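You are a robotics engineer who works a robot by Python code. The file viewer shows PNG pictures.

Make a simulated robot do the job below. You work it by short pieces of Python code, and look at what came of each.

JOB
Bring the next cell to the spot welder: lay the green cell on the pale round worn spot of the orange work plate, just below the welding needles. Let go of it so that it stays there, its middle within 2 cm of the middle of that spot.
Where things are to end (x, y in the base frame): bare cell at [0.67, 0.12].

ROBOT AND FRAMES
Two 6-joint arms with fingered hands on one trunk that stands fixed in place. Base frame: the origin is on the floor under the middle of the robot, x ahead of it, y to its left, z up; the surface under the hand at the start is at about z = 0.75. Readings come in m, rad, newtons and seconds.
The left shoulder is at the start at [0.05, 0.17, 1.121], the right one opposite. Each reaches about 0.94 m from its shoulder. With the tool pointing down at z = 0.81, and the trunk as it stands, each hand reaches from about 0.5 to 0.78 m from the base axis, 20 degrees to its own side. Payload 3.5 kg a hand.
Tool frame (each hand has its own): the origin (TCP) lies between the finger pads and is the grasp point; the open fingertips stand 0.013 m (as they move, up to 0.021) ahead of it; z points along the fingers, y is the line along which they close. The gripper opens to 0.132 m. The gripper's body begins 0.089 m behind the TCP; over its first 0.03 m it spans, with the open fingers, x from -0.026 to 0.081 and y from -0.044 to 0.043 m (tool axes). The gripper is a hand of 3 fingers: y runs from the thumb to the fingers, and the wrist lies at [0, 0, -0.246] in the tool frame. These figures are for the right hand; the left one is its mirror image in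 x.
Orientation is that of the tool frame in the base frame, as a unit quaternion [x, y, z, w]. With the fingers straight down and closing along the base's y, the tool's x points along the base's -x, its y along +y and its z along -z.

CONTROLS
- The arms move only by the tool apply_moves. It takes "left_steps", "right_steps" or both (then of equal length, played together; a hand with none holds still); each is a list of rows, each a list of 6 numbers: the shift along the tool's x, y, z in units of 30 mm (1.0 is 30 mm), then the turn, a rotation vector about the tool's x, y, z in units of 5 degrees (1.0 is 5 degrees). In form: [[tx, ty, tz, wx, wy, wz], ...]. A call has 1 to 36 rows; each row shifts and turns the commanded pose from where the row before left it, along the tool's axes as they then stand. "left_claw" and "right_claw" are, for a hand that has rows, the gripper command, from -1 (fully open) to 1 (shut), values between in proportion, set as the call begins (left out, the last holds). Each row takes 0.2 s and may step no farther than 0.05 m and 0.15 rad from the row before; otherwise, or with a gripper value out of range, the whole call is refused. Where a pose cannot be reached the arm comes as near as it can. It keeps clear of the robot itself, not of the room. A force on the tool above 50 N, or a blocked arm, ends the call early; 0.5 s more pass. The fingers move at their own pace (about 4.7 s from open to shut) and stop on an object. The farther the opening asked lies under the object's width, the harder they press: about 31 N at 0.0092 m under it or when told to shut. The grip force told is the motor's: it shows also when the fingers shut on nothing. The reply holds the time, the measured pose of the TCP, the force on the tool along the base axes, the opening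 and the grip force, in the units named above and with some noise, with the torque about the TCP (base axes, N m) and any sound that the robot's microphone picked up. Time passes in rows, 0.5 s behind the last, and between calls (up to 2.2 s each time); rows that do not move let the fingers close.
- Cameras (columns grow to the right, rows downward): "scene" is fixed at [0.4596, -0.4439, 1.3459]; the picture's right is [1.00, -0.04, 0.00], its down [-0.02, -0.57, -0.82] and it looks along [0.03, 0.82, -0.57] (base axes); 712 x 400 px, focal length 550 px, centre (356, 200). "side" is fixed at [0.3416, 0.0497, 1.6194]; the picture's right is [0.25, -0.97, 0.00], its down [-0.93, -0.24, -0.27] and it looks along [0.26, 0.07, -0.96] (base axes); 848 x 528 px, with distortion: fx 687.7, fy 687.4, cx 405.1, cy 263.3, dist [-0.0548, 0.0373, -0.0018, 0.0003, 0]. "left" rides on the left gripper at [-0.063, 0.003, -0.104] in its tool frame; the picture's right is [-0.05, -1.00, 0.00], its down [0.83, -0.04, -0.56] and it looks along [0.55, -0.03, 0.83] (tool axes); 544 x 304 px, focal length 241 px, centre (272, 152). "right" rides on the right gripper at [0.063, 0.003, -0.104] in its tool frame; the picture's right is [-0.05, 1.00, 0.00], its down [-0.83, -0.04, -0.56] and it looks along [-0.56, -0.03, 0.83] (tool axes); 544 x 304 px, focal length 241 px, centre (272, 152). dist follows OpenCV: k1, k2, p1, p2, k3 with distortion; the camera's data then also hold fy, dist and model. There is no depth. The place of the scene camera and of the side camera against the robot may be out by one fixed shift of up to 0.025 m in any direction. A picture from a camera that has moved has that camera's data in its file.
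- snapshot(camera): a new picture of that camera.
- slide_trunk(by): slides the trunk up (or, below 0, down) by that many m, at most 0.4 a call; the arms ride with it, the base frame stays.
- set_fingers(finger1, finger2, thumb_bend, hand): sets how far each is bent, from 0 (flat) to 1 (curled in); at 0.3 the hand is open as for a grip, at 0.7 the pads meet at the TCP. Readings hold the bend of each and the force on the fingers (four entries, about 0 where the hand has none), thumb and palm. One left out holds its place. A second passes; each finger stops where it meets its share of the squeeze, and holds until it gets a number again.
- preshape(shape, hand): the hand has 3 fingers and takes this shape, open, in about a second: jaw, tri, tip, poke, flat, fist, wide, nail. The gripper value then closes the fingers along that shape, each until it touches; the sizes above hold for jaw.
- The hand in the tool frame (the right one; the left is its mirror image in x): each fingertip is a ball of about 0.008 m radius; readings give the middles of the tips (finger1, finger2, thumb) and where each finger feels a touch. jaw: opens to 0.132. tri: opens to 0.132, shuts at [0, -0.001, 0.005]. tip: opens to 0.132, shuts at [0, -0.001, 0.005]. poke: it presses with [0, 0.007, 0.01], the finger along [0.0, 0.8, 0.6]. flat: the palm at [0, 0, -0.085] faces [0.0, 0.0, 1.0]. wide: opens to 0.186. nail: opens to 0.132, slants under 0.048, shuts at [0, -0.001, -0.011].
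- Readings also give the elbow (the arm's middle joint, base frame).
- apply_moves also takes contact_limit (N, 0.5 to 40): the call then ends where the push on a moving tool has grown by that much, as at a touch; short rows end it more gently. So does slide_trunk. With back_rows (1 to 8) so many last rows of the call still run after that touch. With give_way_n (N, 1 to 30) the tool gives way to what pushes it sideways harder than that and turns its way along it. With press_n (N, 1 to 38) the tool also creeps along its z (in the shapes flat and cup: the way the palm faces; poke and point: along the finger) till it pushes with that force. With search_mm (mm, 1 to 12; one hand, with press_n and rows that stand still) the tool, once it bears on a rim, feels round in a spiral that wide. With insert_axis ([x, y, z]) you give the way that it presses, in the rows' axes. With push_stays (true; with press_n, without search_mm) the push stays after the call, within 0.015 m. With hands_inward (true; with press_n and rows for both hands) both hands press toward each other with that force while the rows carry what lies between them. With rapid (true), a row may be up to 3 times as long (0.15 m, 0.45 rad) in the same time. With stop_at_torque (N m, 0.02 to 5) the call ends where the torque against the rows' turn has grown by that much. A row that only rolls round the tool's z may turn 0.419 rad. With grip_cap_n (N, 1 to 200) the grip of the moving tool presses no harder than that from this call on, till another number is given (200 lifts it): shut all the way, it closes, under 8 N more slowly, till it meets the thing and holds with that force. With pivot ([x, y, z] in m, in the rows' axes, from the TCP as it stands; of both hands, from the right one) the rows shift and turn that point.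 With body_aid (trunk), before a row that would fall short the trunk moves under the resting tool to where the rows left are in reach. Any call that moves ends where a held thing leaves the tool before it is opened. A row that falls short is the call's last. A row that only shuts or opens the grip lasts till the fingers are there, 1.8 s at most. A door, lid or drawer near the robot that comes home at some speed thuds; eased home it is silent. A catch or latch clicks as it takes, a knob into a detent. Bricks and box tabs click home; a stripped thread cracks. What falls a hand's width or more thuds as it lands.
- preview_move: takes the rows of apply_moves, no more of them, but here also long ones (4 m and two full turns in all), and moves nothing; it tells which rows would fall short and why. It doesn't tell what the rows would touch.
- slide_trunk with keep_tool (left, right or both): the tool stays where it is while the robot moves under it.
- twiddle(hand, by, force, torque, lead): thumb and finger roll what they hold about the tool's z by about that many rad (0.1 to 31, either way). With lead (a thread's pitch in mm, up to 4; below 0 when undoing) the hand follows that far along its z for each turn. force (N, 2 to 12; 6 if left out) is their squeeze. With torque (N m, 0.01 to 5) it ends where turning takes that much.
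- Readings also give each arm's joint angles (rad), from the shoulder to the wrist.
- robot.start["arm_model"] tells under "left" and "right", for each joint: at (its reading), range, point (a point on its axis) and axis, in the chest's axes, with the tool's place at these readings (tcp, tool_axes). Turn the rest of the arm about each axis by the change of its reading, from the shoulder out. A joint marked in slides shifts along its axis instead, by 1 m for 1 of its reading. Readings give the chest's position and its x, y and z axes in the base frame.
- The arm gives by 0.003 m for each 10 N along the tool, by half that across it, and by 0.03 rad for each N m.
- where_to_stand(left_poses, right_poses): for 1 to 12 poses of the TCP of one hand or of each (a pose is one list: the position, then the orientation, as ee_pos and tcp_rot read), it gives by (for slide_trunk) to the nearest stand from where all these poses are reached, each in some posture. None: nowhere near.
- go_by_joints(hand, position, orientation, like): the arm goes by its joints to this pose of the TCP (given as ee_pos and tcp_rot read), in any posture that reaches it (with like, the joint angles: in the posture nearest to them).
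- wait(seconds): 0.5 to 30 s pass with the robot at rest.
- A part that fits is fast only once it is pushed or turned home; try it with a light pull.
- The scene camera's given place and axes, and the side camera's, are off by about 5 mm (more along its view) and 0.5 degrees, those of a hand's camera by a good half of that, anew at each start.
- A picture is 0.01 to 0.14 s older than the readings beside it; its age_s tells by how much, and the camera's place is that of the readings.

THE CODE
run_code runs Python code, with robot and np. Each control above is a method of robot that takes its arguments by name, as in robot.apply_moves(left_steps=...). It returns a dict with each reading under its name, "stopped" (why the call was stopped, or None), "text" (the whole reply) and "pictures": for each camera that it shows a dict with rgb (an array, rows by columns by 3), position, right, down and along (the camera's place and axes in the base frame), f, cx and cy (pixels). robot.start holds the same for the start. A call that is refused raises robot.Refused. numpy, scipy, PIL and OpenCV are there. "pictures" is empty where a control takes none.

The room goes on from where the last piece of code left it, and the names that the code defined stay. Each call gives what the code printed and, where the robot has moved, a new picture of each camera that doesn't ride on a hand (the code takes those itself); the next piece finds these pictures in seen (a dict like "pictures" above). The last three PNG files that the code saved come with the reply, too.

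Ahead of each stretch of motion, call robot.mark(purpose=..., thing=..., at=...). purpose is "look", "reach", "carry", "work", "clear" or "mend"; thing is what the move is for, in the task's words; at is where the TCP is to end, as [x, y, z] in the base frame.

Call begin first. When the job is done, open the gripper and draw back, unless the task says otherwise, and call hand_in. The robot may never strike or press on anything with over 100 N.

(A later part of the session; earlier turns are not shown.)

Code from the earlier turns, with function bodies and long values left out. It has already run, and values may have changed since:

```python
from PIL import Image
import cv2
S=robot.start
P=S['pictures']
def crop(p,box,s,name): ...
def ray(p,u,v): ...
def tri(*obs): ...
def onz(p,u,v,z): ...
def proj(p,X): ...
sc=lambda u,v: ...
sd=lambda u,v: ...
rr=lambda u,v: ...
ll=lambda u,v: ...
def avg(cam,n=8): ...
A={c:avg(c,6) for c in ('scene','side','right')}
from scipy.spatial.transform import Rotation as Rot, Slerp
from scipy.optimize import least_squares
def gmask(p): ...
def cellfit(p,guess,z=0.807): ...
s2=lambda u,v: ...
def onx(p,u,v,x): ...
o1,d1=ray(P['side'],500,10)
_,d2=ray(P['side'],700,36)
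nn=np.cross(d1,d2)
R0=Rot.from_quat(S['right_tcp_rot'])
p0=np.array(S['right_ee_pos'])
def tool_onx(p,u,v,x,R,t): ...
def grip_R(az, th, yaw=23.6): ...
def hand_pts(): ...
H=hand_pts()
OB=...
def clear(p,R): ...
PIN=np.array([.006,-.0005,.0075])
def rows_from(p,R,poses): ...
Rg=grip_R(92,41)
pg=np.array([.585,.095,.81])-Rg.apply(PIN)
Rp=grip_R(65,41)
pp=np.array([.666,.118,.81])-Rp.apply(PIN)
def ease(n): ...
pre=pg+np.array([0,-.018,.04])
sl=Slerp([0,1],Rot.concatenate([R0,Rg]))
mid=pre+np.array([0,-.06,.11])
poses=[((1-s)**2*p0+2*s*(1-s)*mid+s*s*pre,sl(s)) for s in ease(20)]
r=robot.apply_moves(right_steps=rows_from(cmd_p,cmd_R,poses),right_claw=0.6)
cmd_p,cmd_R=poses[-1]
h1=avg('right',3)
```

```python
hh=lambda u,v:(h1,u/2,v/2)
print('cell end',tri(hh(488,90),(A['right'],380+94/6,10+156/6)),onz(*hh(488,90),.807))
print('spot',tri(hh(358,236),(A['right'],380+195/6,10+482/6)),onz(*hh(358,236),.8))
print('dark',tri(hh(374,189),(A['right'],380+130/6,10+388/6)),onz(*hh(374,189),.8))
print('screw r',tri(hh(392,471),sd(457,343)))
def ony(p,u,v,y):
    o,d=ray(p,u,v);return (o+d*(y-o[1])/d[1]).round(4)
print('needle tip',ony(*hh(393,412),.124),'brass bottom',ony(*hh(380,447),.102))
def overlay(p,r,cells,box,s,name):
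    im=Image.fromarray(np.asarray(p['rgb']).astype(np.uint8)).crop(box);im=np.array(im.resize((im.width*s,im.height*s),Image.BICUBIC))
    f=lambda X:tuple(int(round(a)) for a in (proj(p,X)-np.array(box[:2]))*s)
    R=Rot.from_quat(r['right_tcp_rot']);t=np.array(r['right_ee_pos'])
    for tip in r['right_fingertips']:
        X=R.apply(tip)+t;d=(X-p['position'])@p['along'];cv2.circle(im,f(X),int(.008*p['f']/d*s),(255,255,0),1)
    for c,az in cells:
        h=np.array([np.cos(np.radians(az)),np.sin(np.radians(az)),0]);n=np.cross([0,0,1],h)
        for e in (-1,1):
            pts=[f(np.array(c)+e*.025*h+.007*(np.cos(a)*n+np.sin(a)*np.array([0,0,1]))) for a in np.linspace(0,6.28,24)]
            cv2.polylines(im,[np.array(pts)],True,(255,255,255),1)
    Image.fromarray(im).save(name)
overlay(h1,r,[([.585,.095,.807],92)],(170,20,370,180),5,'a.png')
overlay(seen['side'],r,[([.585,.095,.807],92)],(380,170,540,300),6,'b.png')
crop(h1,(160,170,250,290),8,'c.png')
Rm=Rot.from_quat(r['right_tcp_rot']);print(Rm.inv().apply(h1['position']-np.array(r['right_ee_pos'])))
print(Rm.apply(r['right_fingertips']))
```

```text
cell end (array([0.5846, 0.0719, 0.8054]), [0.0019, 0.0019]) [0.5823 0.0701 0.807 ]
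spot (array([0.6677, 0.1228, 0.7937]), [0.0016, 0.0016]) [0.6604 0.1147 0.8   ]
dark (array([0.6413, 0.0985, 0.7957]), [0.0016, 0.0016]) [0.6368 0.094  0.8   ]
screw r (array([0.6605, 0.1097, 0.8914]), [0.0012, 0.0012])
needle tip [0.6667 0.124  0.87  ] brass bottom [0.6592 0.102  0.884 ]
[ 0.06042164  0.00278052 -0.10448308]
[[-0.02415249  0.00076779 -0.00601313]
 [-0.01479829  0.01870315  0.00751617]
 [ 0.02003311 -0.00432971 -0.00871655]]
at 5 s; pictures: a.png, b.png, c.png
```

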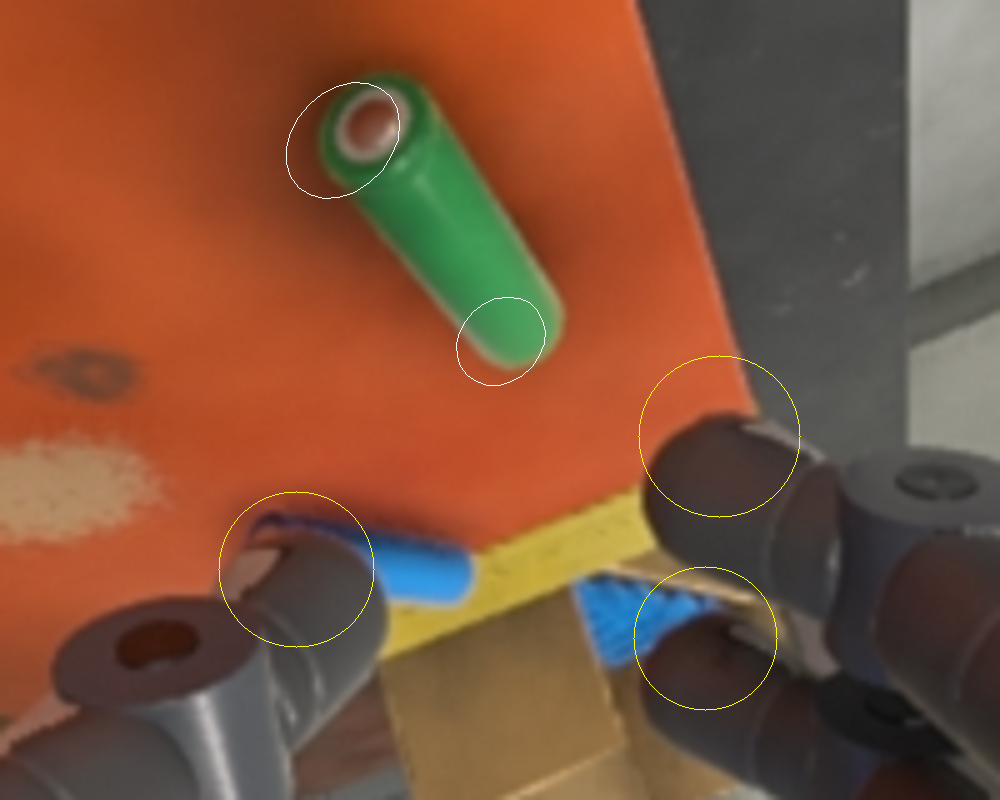

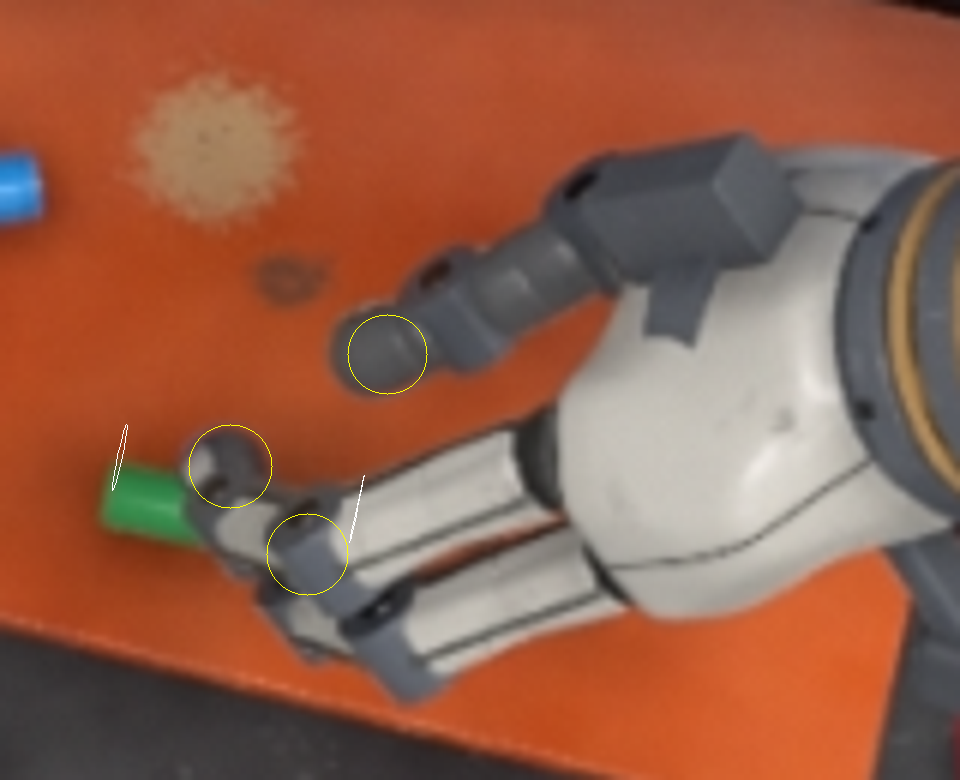

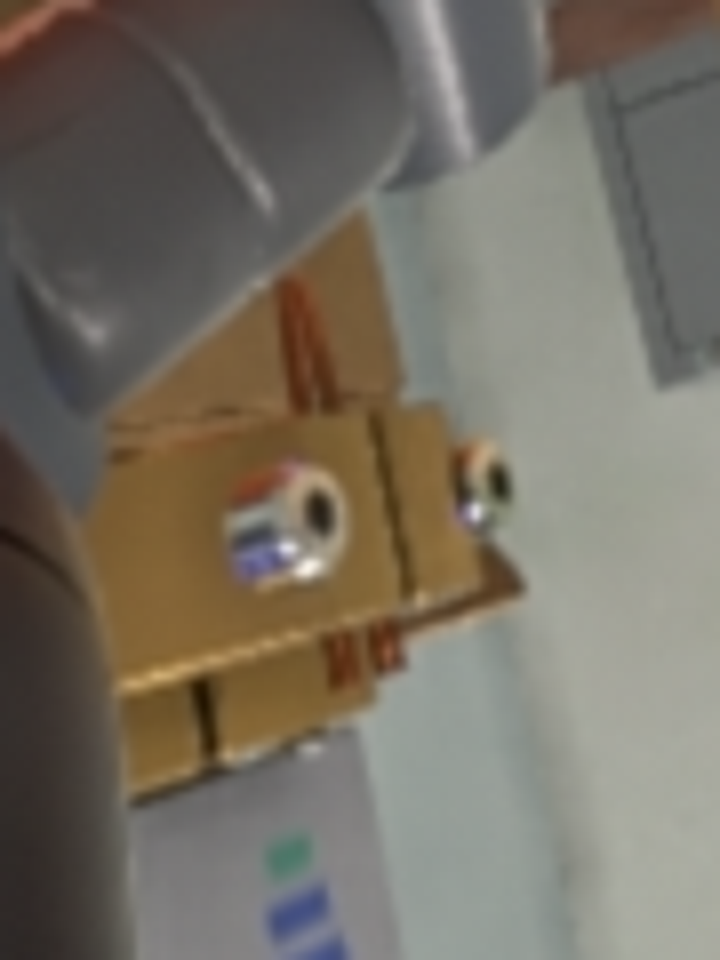

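```python
r1=r; side1=avg('side',4); scene1=avg('scene',4)
def intool(p,R,t):
    q=dict(p);q['position']=R.inv().apply(p['position']-np.array(t))
    for k in ('right','down','along'): q[k]=R.inv().apply(p[k])
    return q
c0=intool(A['scene'],R0,p0);c1=intool(side1,Rm,r1['right_ee_pos'])
f0=lambda u,v:(c0,390+u/3,v/3); f1=lambda u,v:(c1,380+u/6,170+v/6)
print(tri(f0(622,228),f1(745,135)),tri(f0(605,207),f1(715,172)),tri(f0(593,354),f1(612,162)))
crop(side1,(400,175,560,305),7,'a.png')
crop(A['side'],(530,60,760,260),4,'b.png')
crop(scene1,(400,230,560,350),6,'c.png')
for i in range(4):
    s=robot.snapshot(camera='right');print({k:v for k,v in s.items() if k in('right_ee_pos','right_tcp_rot','right_fingertips')},s['pictures']['right']['position'])
```

```text
(array([-0.0503,  0.0021, -0.1411]), [0.0013, 0.0013]) (array([-0.0511,  0.0127, -0.1417]), [0.0019, 0.0019]) (array([-0.05  ,  0.0009, -0.1101]), [0.0006, 0.0006])
{} [ 0.5608 -0.035   0.9045]
{} [ 0.5608 -0.035   0.9045]
{} [ 0.5608 -0.035   0.9045]
{} [ 0.5608 -0.035   0.9045]
at 5 s; pictures: a.png, b.png, c.png
```

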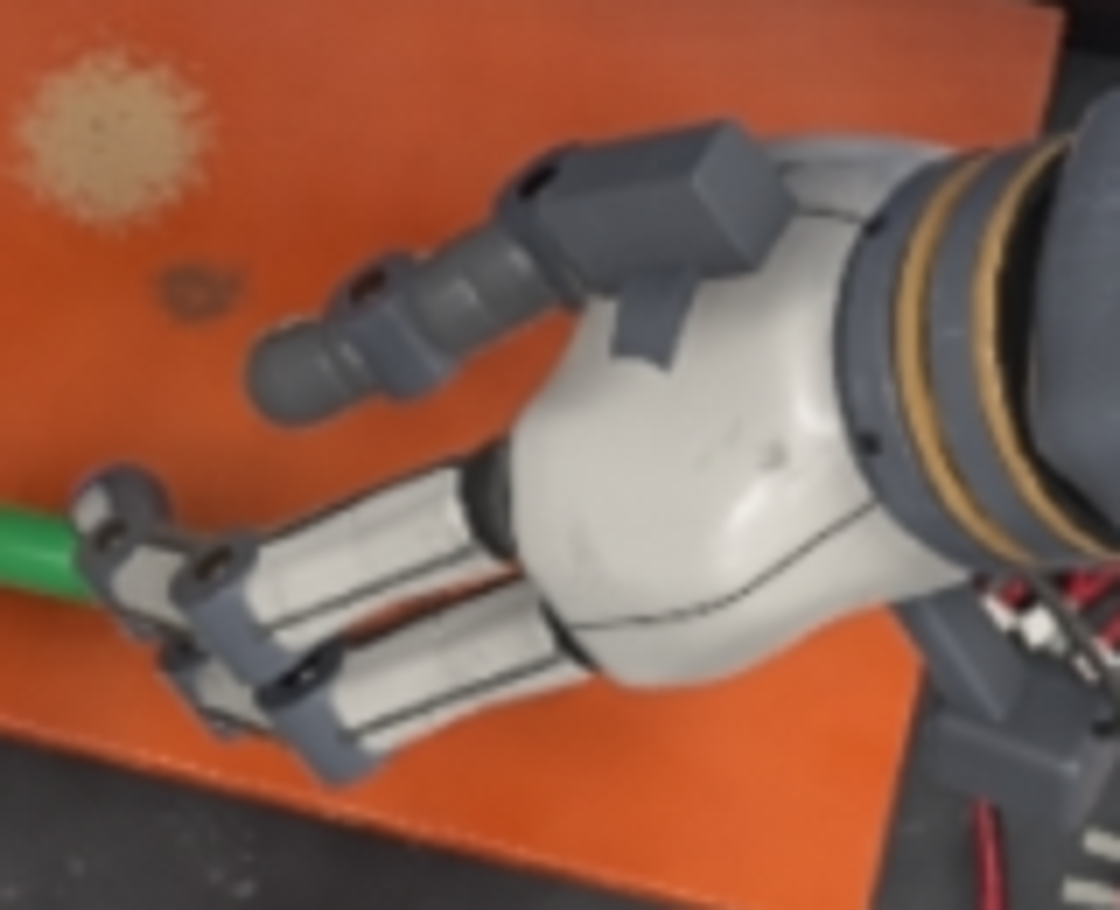

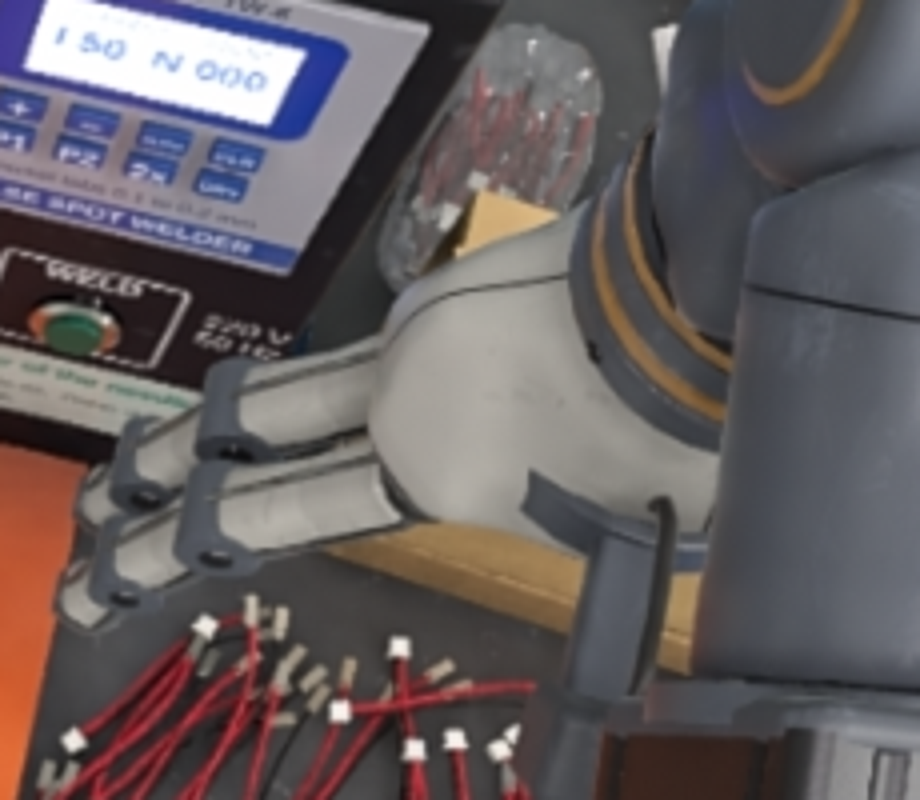

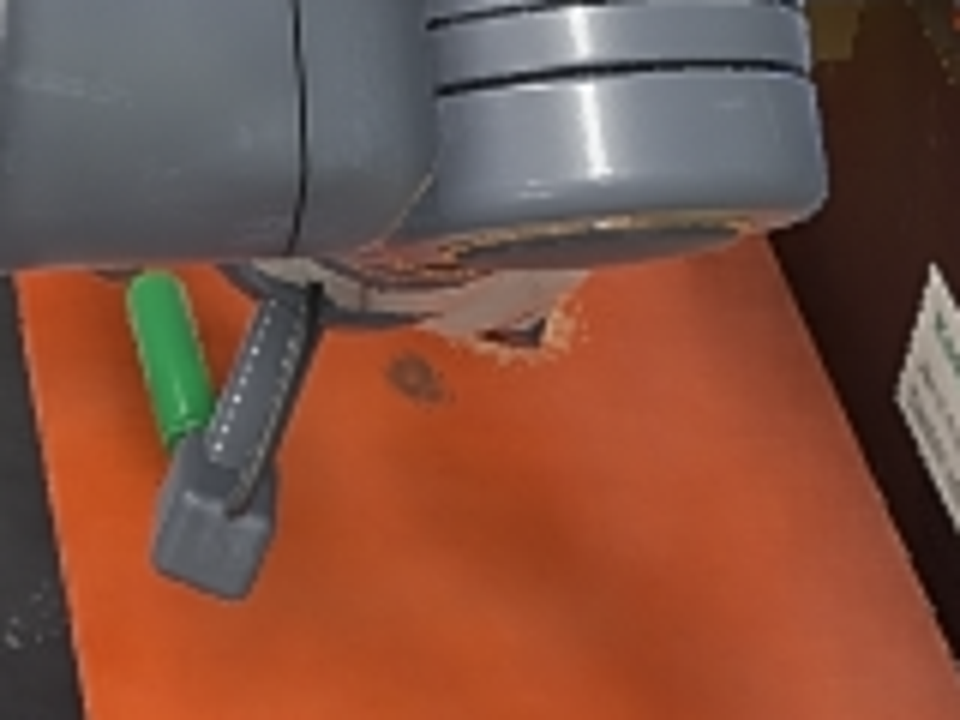

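```python
extra=[[x,y,z,0] for x in (-.053,-.04) for y in (-.01,.01) for z in np.linspace(-.103,-.145,5)]
H=np.r_[hand_pts(),extra]
PIN=np.array([.006,-.0005,.0045])
for az in (45,55,65,75):
    R=grip_R(az,41);print(az,clear(np.array([.664,.118,.808])-R.apply(PIN),R))
# bundle adjustment
views={'scene':(A['scene'],'scene',None),'side':(A['side'],'side',None),'r0':(A['right'],'right',R0),'r1':(h1,'right',Rm),'l0':(P['left'],'left',Rot.from_quat(S['left_tcp_rot']))}
obs=[]
def add(n,v,uv,w=.6): obs.append((n,v,np.array(uv[-2:],float),w))
for n,a,b in [('spot',(413,485),(424,459)),('dark',(356,532),(472,547)),('green',(196,524),(430,706)),('gend',(211,575),(510,724)),('bend',(339,407),(306,482)),('fr',(163,893),(851,917)),('br',(778,868),(968,385)),('sr',(457,291),(457,343))]:
    add(n,'scene',sc(*a));add(n,'side',sd(*b))
r6=lambda u,v:(380+u/6,10+v/6)
for n,uv in [('spot',r6(195,482)),('dark',r6(130,388)),('gend',r6(94,156)),('bend',r6(372,404)),('fr',rr(619,26)),('br',rr(611,268)),('green',r6(211,145))]: add(n,'r0',uv)
for n,uv in [('spot',(358,236)),('dark',(374,189)),('gend',(489,90)),('sr',(392,471))]: add(n,'r1',hh(*uv),1.0)
for n,uv in [('green',(887,95)),('fr',(1038,144))]: add(n,'l0',ll(*uv))
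names=sorted({o[0] for o in obs})
X0=np.array([tri(*[(views[v][0],*uv) for m,v,uv,w in obs if m==n])[0] for n in names])
t1=np.array(r1['right_ee_pos']);tips1=Rm.apply(r1['right_fingertips'])+t1;tips0=R0.apply(S['right_fingertips'])+p0
known=[(tips1[0],'r1',(170+722/5,20+492/5),3),(tips1[1],'r1',(170+712/5,20+685/5),3),(tips1[2],'r1',(170+308/5,20+608/5),3),
       (tips1[2],'side',(400+297/7,175+375/7),1.2),(tips1[1],'side',(400+122/7,175+512/7),1.2),
       (tips0[0],'r0',r6(262,645),4)]
cams=['scene','side','right','left']
def adj(p,c,R,x,dp=0):
    e=x[cams.index(c)*6:][:6];q=dict(p)
    dt,dr=(e[:3],e[3:]) if R is None else (R.apply(e[:3]),R.apply(e[3:]))
    q['position']=p['position']+dt+dp
    for k in ('right','down','along'): q[k]=Rot.from_rotvec(dr).apply(p[k])
    return q
def VV(x): return {v:adj(*views[v],x,{'r0':x[24:27],'r1':x[27:30]}.get(v,0)) for v in views}
def res(x):
    V=VV(x);X=x[30:].reshape(-1,3);o=[]
    for n,v,uv,w in obs: o+=list((proj(V[v],X[names.index(n)])-uv)/w)
    for K,v,uv,w in known: o+=list((proj(V[v],K)-uv)/w)
    for i,(a,b) in enumerate([(.01,.006),(.01,.006),(.002,.004),(.002,.004)]): o+=list(x[6*i:6*i+3]/a)+list(x[6*i+3:6*i+6]/b)
    o+=list(x[24:30]/.0015)
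    z=lambda n:X[names.index(n),2]
    o+=[(z(n)-z('spot')-d)/.0003 for n,d in [('dark',0),('fr',0),('br',0),('green',.007),('gend',.007),('bend',.007)]]
    return np.array(o)
sol=least_squares(res,np.r_[np.zeros(30),X0.ravel()],x_scale=.001);xb=sol.x
print(sol.cost,len(sol.fun));print(xb[:30].reshape(-1,6).round(4))
W=dict(zip(names,xb[30:].reshape(-1,3).round(4)));print(W)
V=VV(xb)
for K,v,uv,w in known: print(v,(proj(V[v],K)-uv).round(1))
overlay(V['r1'],r1,[(W['green'],92)],(170,20,370,180),5,'a.png')
```

```text
45 {'brass': 0.0141, 'brass2': 0.0225, 'needle': 0.0085, 'head': 0.0274, 'front': 0.0412}
55 {'brass': 0.0164, 'brass2': 0.0187, 'needle': 0.0103, 'head': 0.0203, 'front': 0.0375}
65 {'brass': 0.018, 'brass2': 0.015, 'needle': 0.0123, 'head': 0.0133, 'front': 0.0307}
75 {'brass': 0.0169, 'brass2': 0.0119, 'needle': 0.0143, 'head': 0.007, 'front': 0.0241}
11.73754180859251 106
[[-0.0021  0.0009 -0.007  -0.0049  0.0017 -0.0031]
 [-0.001   0.0007 -0.0002 -0.0027 -0.0029 -0.0005]
 [ 0.0032 -0.0006  0.0019  0.0035  0.0014 -0.0025]
 [ 0.0015  0.0017  0.0003 -0.0018  0.0025  0.0021]
 [-0.0009 -0.0008 -0.0014 -0.0007 -0.0007 -0.0001]]
{'bend': array([0.6416, 0.151 , 0.8013]), 'br': array([ 0.7318, -0.0475,  0.7943]), 'dark': array([0.6368, 0.0945, 0.7943]), 'fr': array([ 0.5494, -0.0474,  0.7942]), 'gend': array([0.5813, 0.0695, 0.8014]), 'green': array([0.5803, 0.0944, 0.8014]), 'spot': array([0.6618, 0.1168, 0.7943]), 'sr': array([0.662 , 0.1095, 0.888 ])}
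r1 [ 0.3 -1.8]
r1 [-0.6 -1.3]
r1 [-0.9  0.5]
side [0.5 1.4]
side [-0.6  0.3]
r0 [ 1.7 -1.5]
at 5 s; pictures: a.png
```

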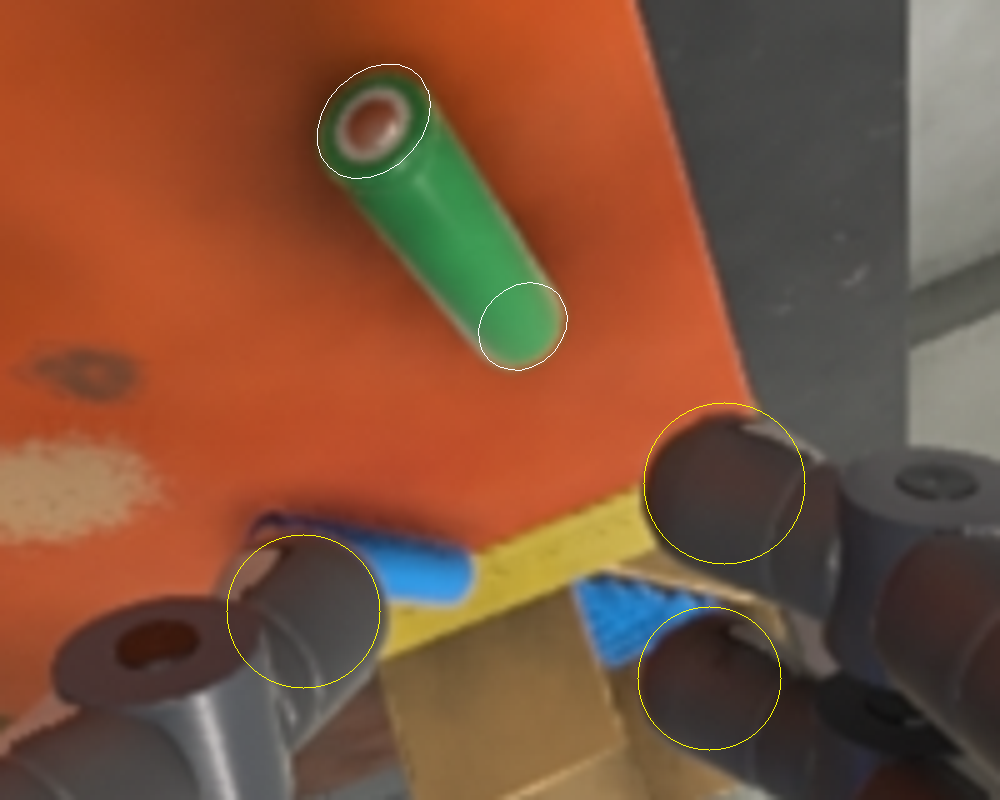

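```python
dlt=cmd_p-t1
g=np.array([.5826,.0963,.8112])+dlt
a=g+[0,0,.009]; m=g+[0,-.002,.028]
poses=[((1-s)**2*cmd_p+2*s*(1-s)*m+s*s*a,Rg) for s in np.arange(1,11)/10]
poses+=[(a-[0,0,d],Rg) for d in (.0025,.004,.0053,.0065,.0075,.0085,.0095,.0105,.0115)]
robot.mark(purpose='reach',thing='green cell',at=[.5826,.0963,.8112])
r=robot.apply_moves(right_steps=rows_from(cmd_p,cmd_R,poses),contact_limit=2.5)
def show(r):
    print('\n'.join(l for l in r['text'].split('\n') if not l.startswith(('left','chest','trunk'))));print('stopped',r['stopped'])
show(r)
h2=avg('right',3);crop(h2,(0,0,544,304),2,'a.png')
overlay(adj(h2,'right',Rot.from_quat(r['right_tcp_rot']),xb,xb[27:30]),r,[(W['green'],92)],(190,60,370,200),6,'b.png')
```

```text
clock: 8.8
right_ee_pos: [0.5828, 0.0976, 0.8148]
right_tcp_rot: [-0.527, 0.775, 0.294, 0.187]
right_wrist_force: [0.2, -0.5, 1.5]
right_moment: [0.01, 0.0, 0.0]
right_finger_gap: 0.0252
right_finger_force: 0.1
right_shape: jaw
right_bend: [0.62, 0.62, 0.62]
right_finger forces: [0.0, 0.0, 0.1, 0.0, 0.9, 0.1]
right_fingertips: [[0.0122, 0.021, 0.0055], [-0.0121, 0.0208, 0.0068], [0.0007, -0.022, 0.0034]]
right_touch: [-, -, [0.0044, -0.0251, 0.0142]]
right_joint angles: [-0.194, 1.356, 0.0, 0.141, 0.733, -1.3, -2.752]
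right_elbow: [0.4923, -0.0806, 1.0225]
right joints allow a turn about the tool's z of: [5.76, -0.175]
stopped in row 16 (right hand): the force on the tool changed by as much as was asked; the commanded pose now lies on the row's line, as far along as the tool got
stopped stopped in row 16 (right hand): the force on the tool changed by as much as was asked; the commanded pose now lies on the row's line, as far along as the tool got
at 9 s; pictures: scene, side, a.png, b.png
```

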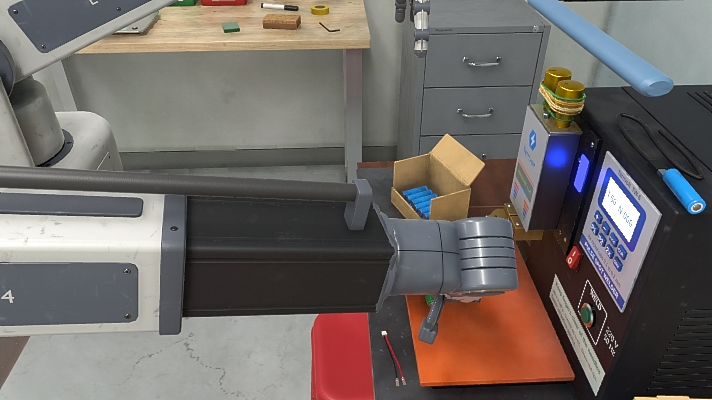

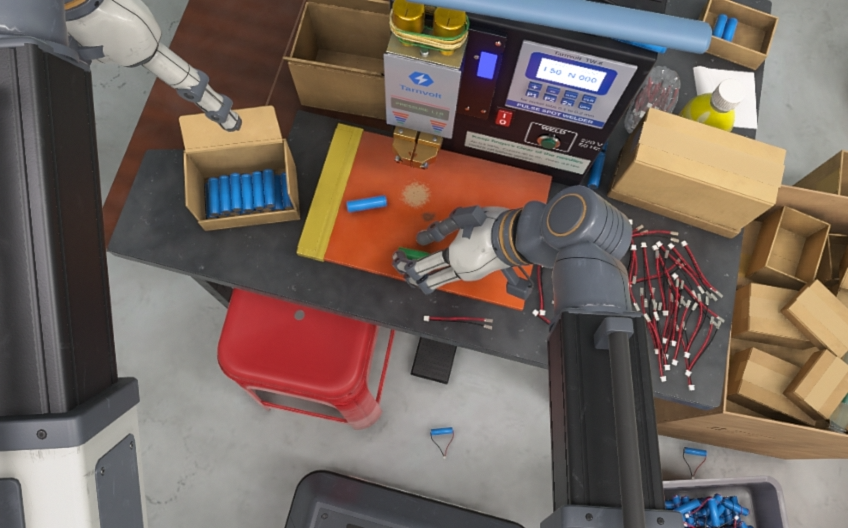

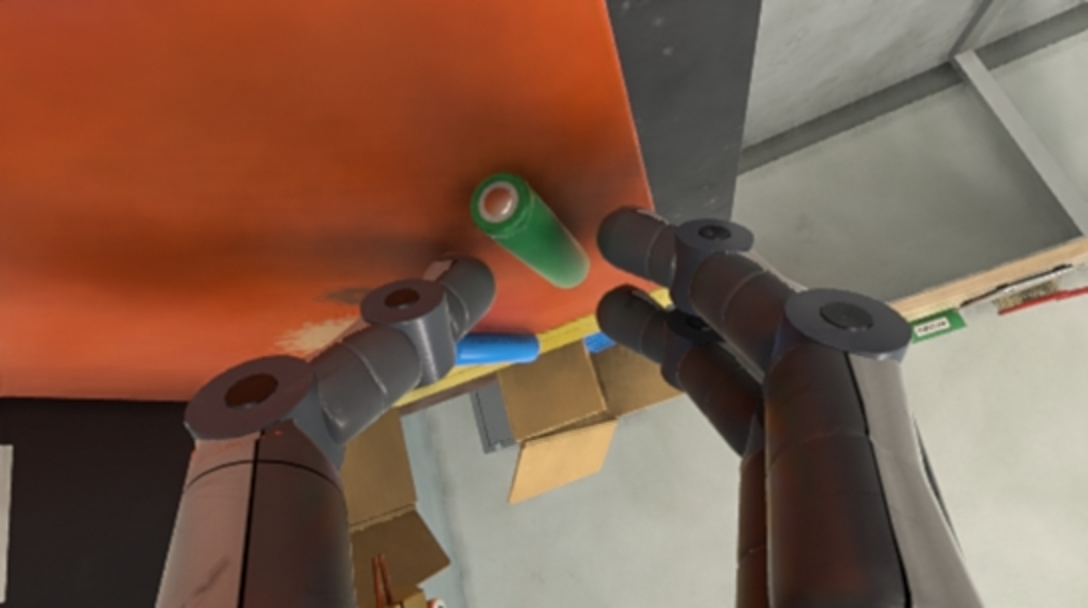

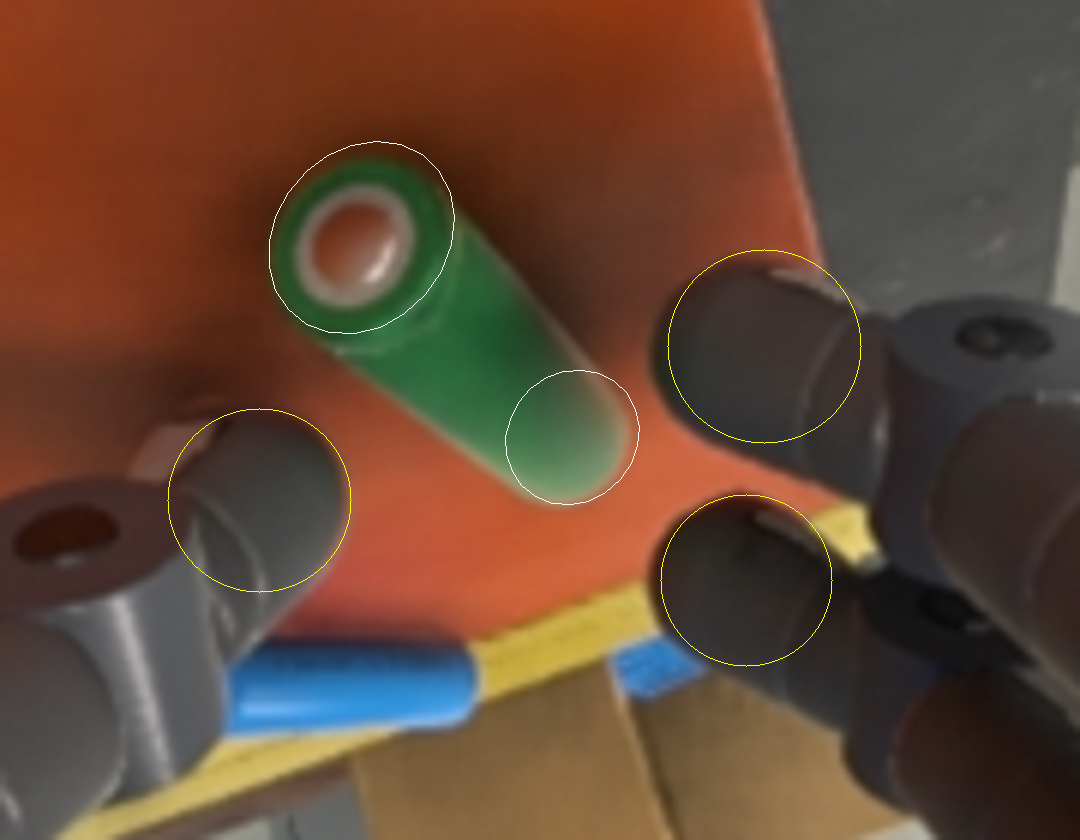

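```python
r2=r
def shift_rows(R,ds): return [[*(R.inv().apply(d)/.03),0,0,0] for d in ds]
robot.mark(purpose='reach',thing='green cell',at=[.5828,.097,.8133])
r=robot.apply_moves(right_steps=shift_rows(Rg,[[0,-.0002,-.0005]]*3+[[0,0,0]]*3),right_claw=0.95,grip_cap_n=10)
show(r)
h3=avg('right',3);crop(h3,(190,60,370,200),6,'a.png');crop(avg('side',3),(370,170,530,300),6,'b.png')
R=Rot.from_quat(r['right_tcp_rot']);print(R.apply(r['right_fingertips'])+r['right_ee_pos'])
```

```text
clock: 11.2
right_ee_pos: [0.5835, 0.0957, 0.8139]
right_tcp_rot: [-0.526, 0.775, 0.295, 0.187]
right_wrist_force: [-0.6, -0.1, 1.0]
right_mean force: [0.11, -0.03, 0.79]
right_moment: [0.03, 0.03, 0.03]
right_finger_gap: 0.0047
right_finger_force: 5.7
right_shape: jaw
right_bend: [0.69, 0.72, 0.68]
right_finger forces: [3.8, 0.0, 0.0, 0.0, 3.5, 0.0]
right_fingertips: [[0.012, 0.0105, 0.0047], [-0.0123, 0.0048, 0.0038], [0.0005, -0.0115, 0.0023]]
right_touch: [[0.011, 0.0043, 0.0069], -, [0.0048, -0.0065, 0.0057]]
right_joint angles: [-0.194, 1.356, 0.0, 0.141, 0.733, -1.302, -2.754]
right_elbow: [0.4947, -0.0859, 1.0236]
right joints allow a turn about the tool's z of: [5.76, -0.175]
stopped None
[[0.56916241 0.09316713 0.80587764]
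 [0.58360405 0.10817011 0.81966676]
 [0.59391696 0.09372349 0.8088631 ]]
at 11 s; pictures: scene, side, a.png, b.png
```

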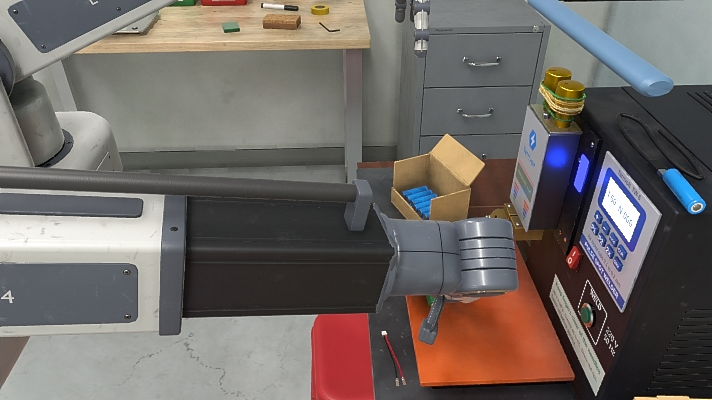

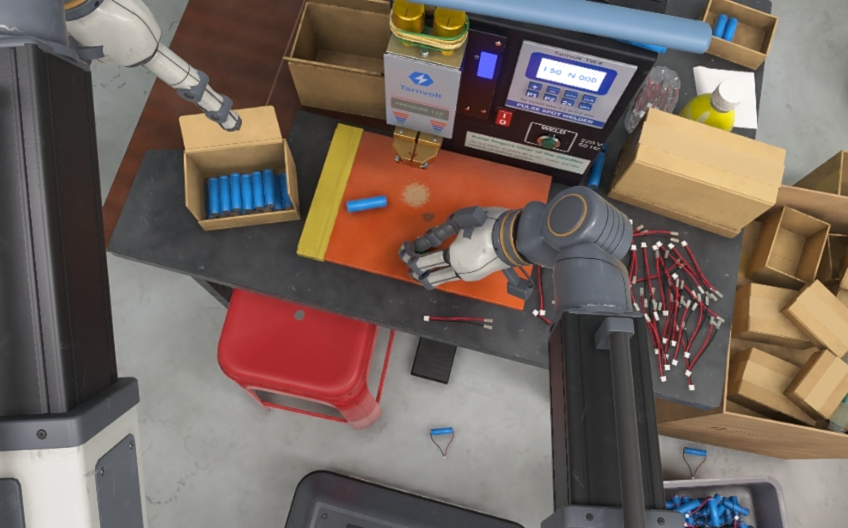

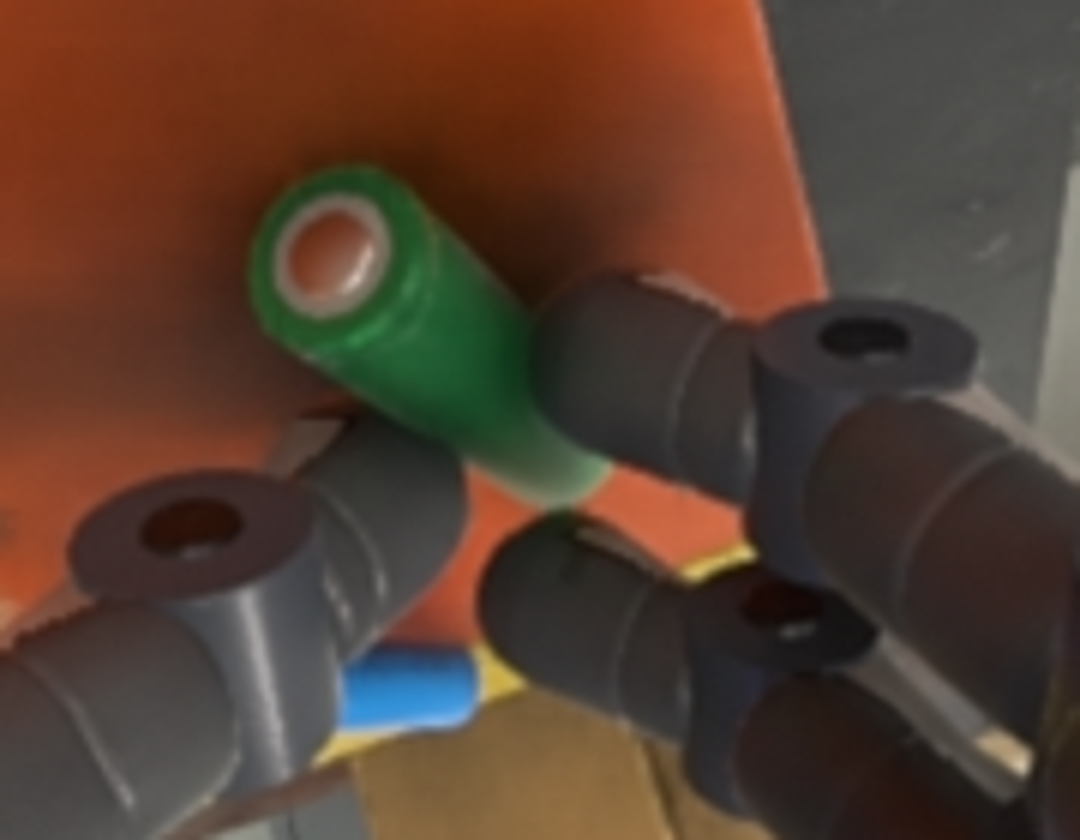

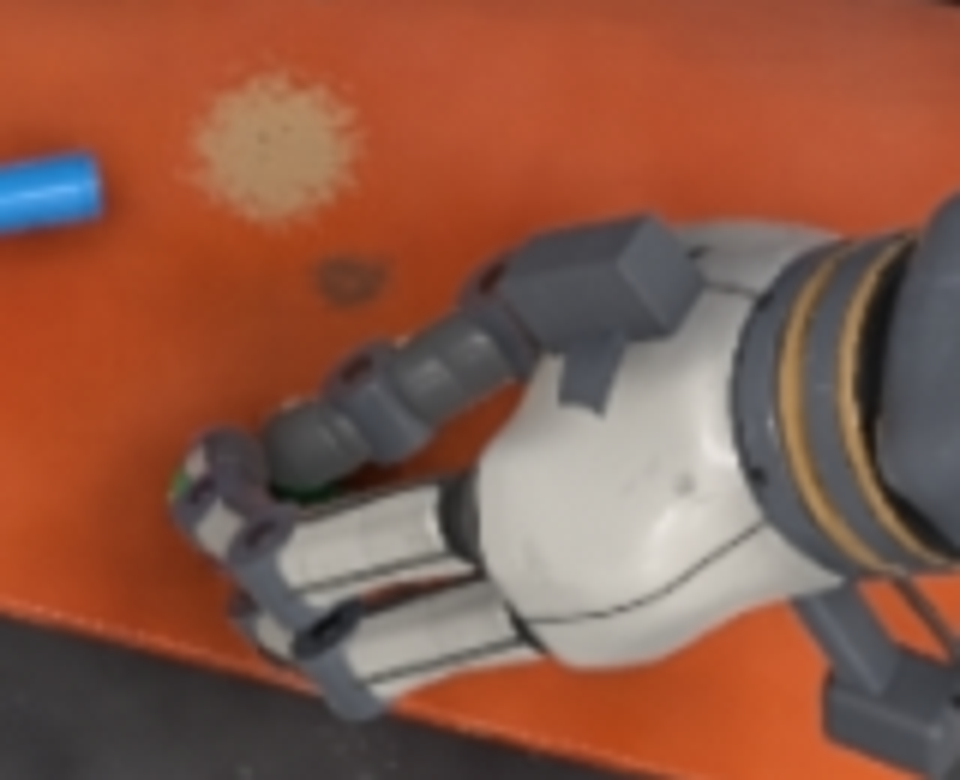

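```python
r3=r
h2a=adj(h2,'right',Rg,xb,xb[27:30])
print('needle tip',ony(h2a,378/2,556/2,.123),'screw',ony(h2a,436/2,608/2,.11))
def hand_pts2():
    pts=[]
    for x,s in ((.012,1),(-.012,1),(0,-1)):
      for tipy in (.005,.021):
        J=np.array([[x,s*.035,-.085],[x,s*(.036+tipy*.3),-.052],[x,s*(.022+tipy*.6),-.022],[x,s*tipy,.005]])
        for i in range(3):
            for t in np.linspace(0,1,6): pts.append([*(J[i]*(1-t)+J[i+1]*t),.0135 if i<2 else .0135-.005*t])
    return np.r_[pts,hand_pts()[54:],extra]
H=hand_pts2()
OB={'brass':([.659,.105,.876],[.72,.147,.903]),'brass2':([.673,.097,.876],[.72,.153,.915]),'needle':([.663,.119,.855],[.673,.129,.88]),'head':([.686,.085,.905],[.74,.162,1.1]),'front':([.726,-.07,.75],[.9,.2,1.07]),'blue':([.615,.147,.79],[.649,.2,.809])}
t3=np.array([.583,.0965,.8138]);cell_t=Rg.inv().apply([-.0015,-.002,-.012])
c_a=t3+Rg.apply(cell_t);c_b=np.array([.663,.1165,c_a[2]])
AZ=58
prof=[(0,.002),(.005,.005),(.03,.008),(.075,.010)]+[(s,.011) for s in np.linspace(.13,.78,13)]+[(.835,.010),(.885,.0088),(.93,.0072),(.965,.0056),(.99,.0042),(1,.003),(1,.002),(1,.0012),(1,.0005),(1,-.0002),(1,-.0009),(1,-.0016),(1,-.0023)]
poses=[]
for s,dz in prof:
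    R=grip_R(92+(AZ-92)*min(1,s/.93),41);poses.append((c_a+(c_b-c_a)*s+[0,0,dz]-R.apply(cell_t),R))
cl=[clear(*p) for p in poses]
print({k:min(c[k] for c in cl) for k in OB},cl[-4])
carry=rows_from(t3,Rg,poses);Rp=poses[-1][1]
print(robot.preview_move(right_steps=carry)['text'],poses[-4][0])
```

```text
needle tip [0.6654 0.123  0.8646] screw [0.6406 0.11   0.8796]
{'brass': 0.0098, 'brass2': 0.0179, 'needle': 0.001, 'head': 0.018, 'front': 0.0334, 'blue': 0.0073} {'brass': 0.0117, 'brass2': 0.019, 'needle': 0.003, 'head': 0.018, 'front': 0.0334, 'blue': 0.0073}
every row is in reach
right fingertips at the last pose, as now bent (base frame): [[0.654, 0.123, 0.802], [0.673, 0.127, 0.816], [0.675, 0.111, 0.806]] [0.66536194 0.11731929 0.8136    ]
at 11 s; pictures: scene, side
```

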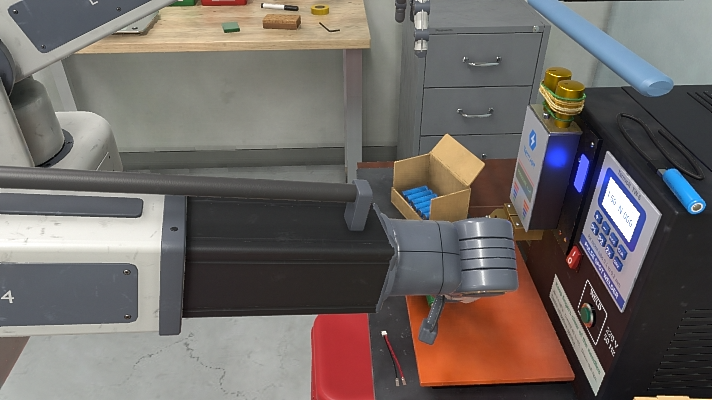

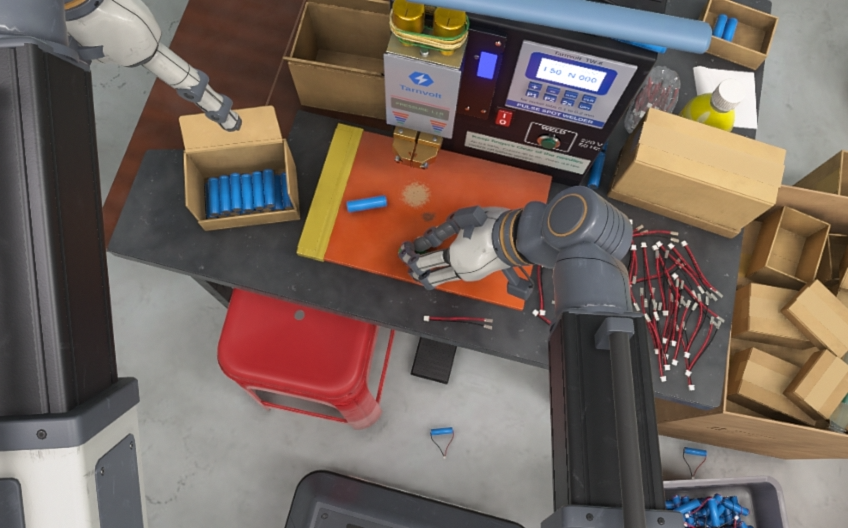

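```python
print('top l',tri((V['scene'],460+286/8,185+248/8),(V['side'],380+178/6,110+256/6),(V['r1'],160+390/8,170+668/8)))
print('tip h1 (partly hidden)',ony(V['r1'],196.5,204.4,.124),'tip h2',ony(h2a,189,278,.124))
crop(h2,(160,250,240,304),10,'a.png')
OB['needle']=([.663,.12,.863],[.670,.129,.88])
def plan(AZ,cb,lift=1):
    poses=[]
    for s,dz in prof:
        R=grip_R(92+(AZ-92)*min(1,s/.93),41);poses.append((c_a+(np.array([*cb,c_a[2]])-c_a)*s+[0,-.004*np.sin(np.pi*s*s),dz*(lift if dz>0 else 1)]-R.apply(cell_t),R))
    return poses
for AZ in (58,64,70):
  for cb in ((.663,.1165),(.662,.114)):
    cl=[clear(*p) for p in plan(AZ,cb,.9)];print(AZ,cb,{k:min(c[k] for c in cl) for k in OB})
```

```text
top l (array([0.6672, 0.1282, 0.9015]), [0.0005, 0.0006, 0.0002])
tip h1 (partly hidden) [0.6664 0.124  0.8648] tip h2 [0.6662 0.124  0.8646]
58 (0.663, 0.1165) {'brass': 0.0099, 'brass2': 0.0179, 'needle': 0.0058, 'head': 0.018, 'front': 0.0334, 'blue': 0.0073}
58 (0.662, 0.114) {'brass': 0.0108, 'brass2': 0.02, 'needle': 0.0066, 'head': 0.0205, 'front': 0.0344, 'blue': 0.0098}
64 (0.663, 0.1165) {'brass': 0.0105, 'brass2': 0.016, 'needle': 0.0066, 'head': 0.014, 'front': 0.0296, 'blue': 0.0089}
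64 (0.662, 0.114) {'brass': 0.0113, 'brass2': 0.0182, 'needle': 0.0074, 'head': 0.0166, 'front': 0.0306, 'blue': 0.0095}
70 (0.663, 0.1165) {'brass': 0.0108, 'brass2': 0.0143, 'needle': 0.0072, 'head': 0.0103, 'front': 0.0261, 'blue': 0.0077}
70 (0.662, 0.114) {'brass': 0.0116, 'brass2': 0.0165, 'needle': 0.0081, 'head': 0.013, 'front': 0.0271, 'blue': 0.0085}
at 11 s; pictures: a.png
```

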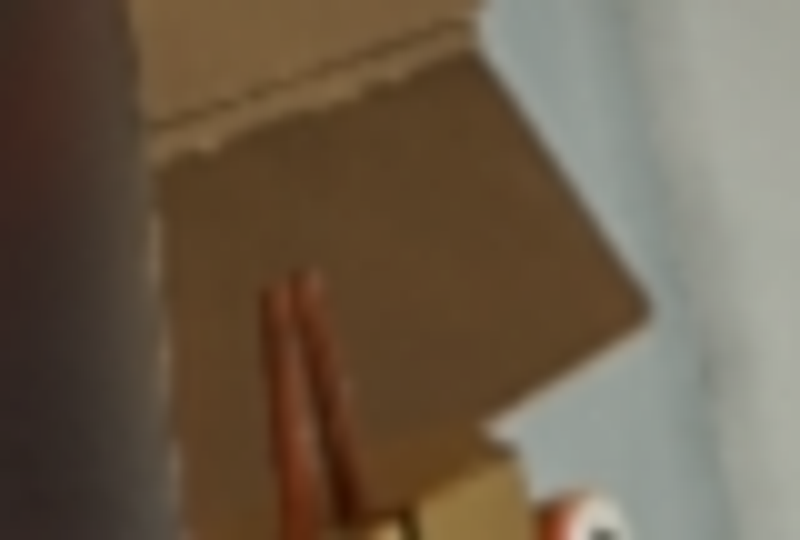

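```python
poses=plan(64,(.6625,.115),.9);Rp=poses[-1][1]
robot.mark(purpose='carry',thing='green cell',at=poses[-4][0].tolist())
r=robot.apply_moves(right_steps=rows_from(t3,Rg,poses),contact_limit=2.0)
show(r)
h4=avg('right',3);crop(h4,(0,0,544,304),2,'c.png');crop(h4,(190,60,370,200),6,'a.png');crop(avg('side',3),(360,120,540,300),5,'b.png')
R=Rot.from_quat(r['right_tcp_rot']);print(R.apply(r['right_fingertips'])+r['right_ee_pos'],poses[-4][0])
```

```text
clock: 15.0
right_ee_pos: [0.6492, 0.1081, 0.8234]
right_tcp_rot: [-0.355, 0.867, 0.25, 0.244]
right_wrist_force: [0.3, -0.7, 0.1]
right_moment: [-0.02, -0.01, 0.03]
right_finger_gap: 0.004
right_finger_force: 0.1
right_shape: jaw
right_bend: [0.7, 0.7, 0.68]
right_finger forces: [0.0, 0.0, 0.0, 0.0, 0.1, 0.1]
right_fingertips: [[0.0119, 0.0089, 0.0047], [-0.0122, 0.0088, 0.0049], [-0.0001, -0.011, 0.0035]]
right_joint angles: [-0.234, 1.374, 0.0, 0.143, 0.675, -1.025, -2.372]
right_elbow: [0.4906, -0.0665, 1.0295]
right joints allow a turn about the tool's z of: [5.236, -0.524]
stopped in row 18 (right hand): the held thing left the tool; the commanded pose is now the measured one
stopped stopped in row 18 (right hand): the held thing left the tool; the commanded pose is now the measured one
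[[0.63630603 0.11062086 0.81501544]
 [0.65158266 0.12257796 0.82931622]
 [0.65823798 0.10342208 0.81795096]] [0.66476336 0.11606169 0.8136    ]
at 15 s; pictures: scene, side, c.png, a.png, b.png
```

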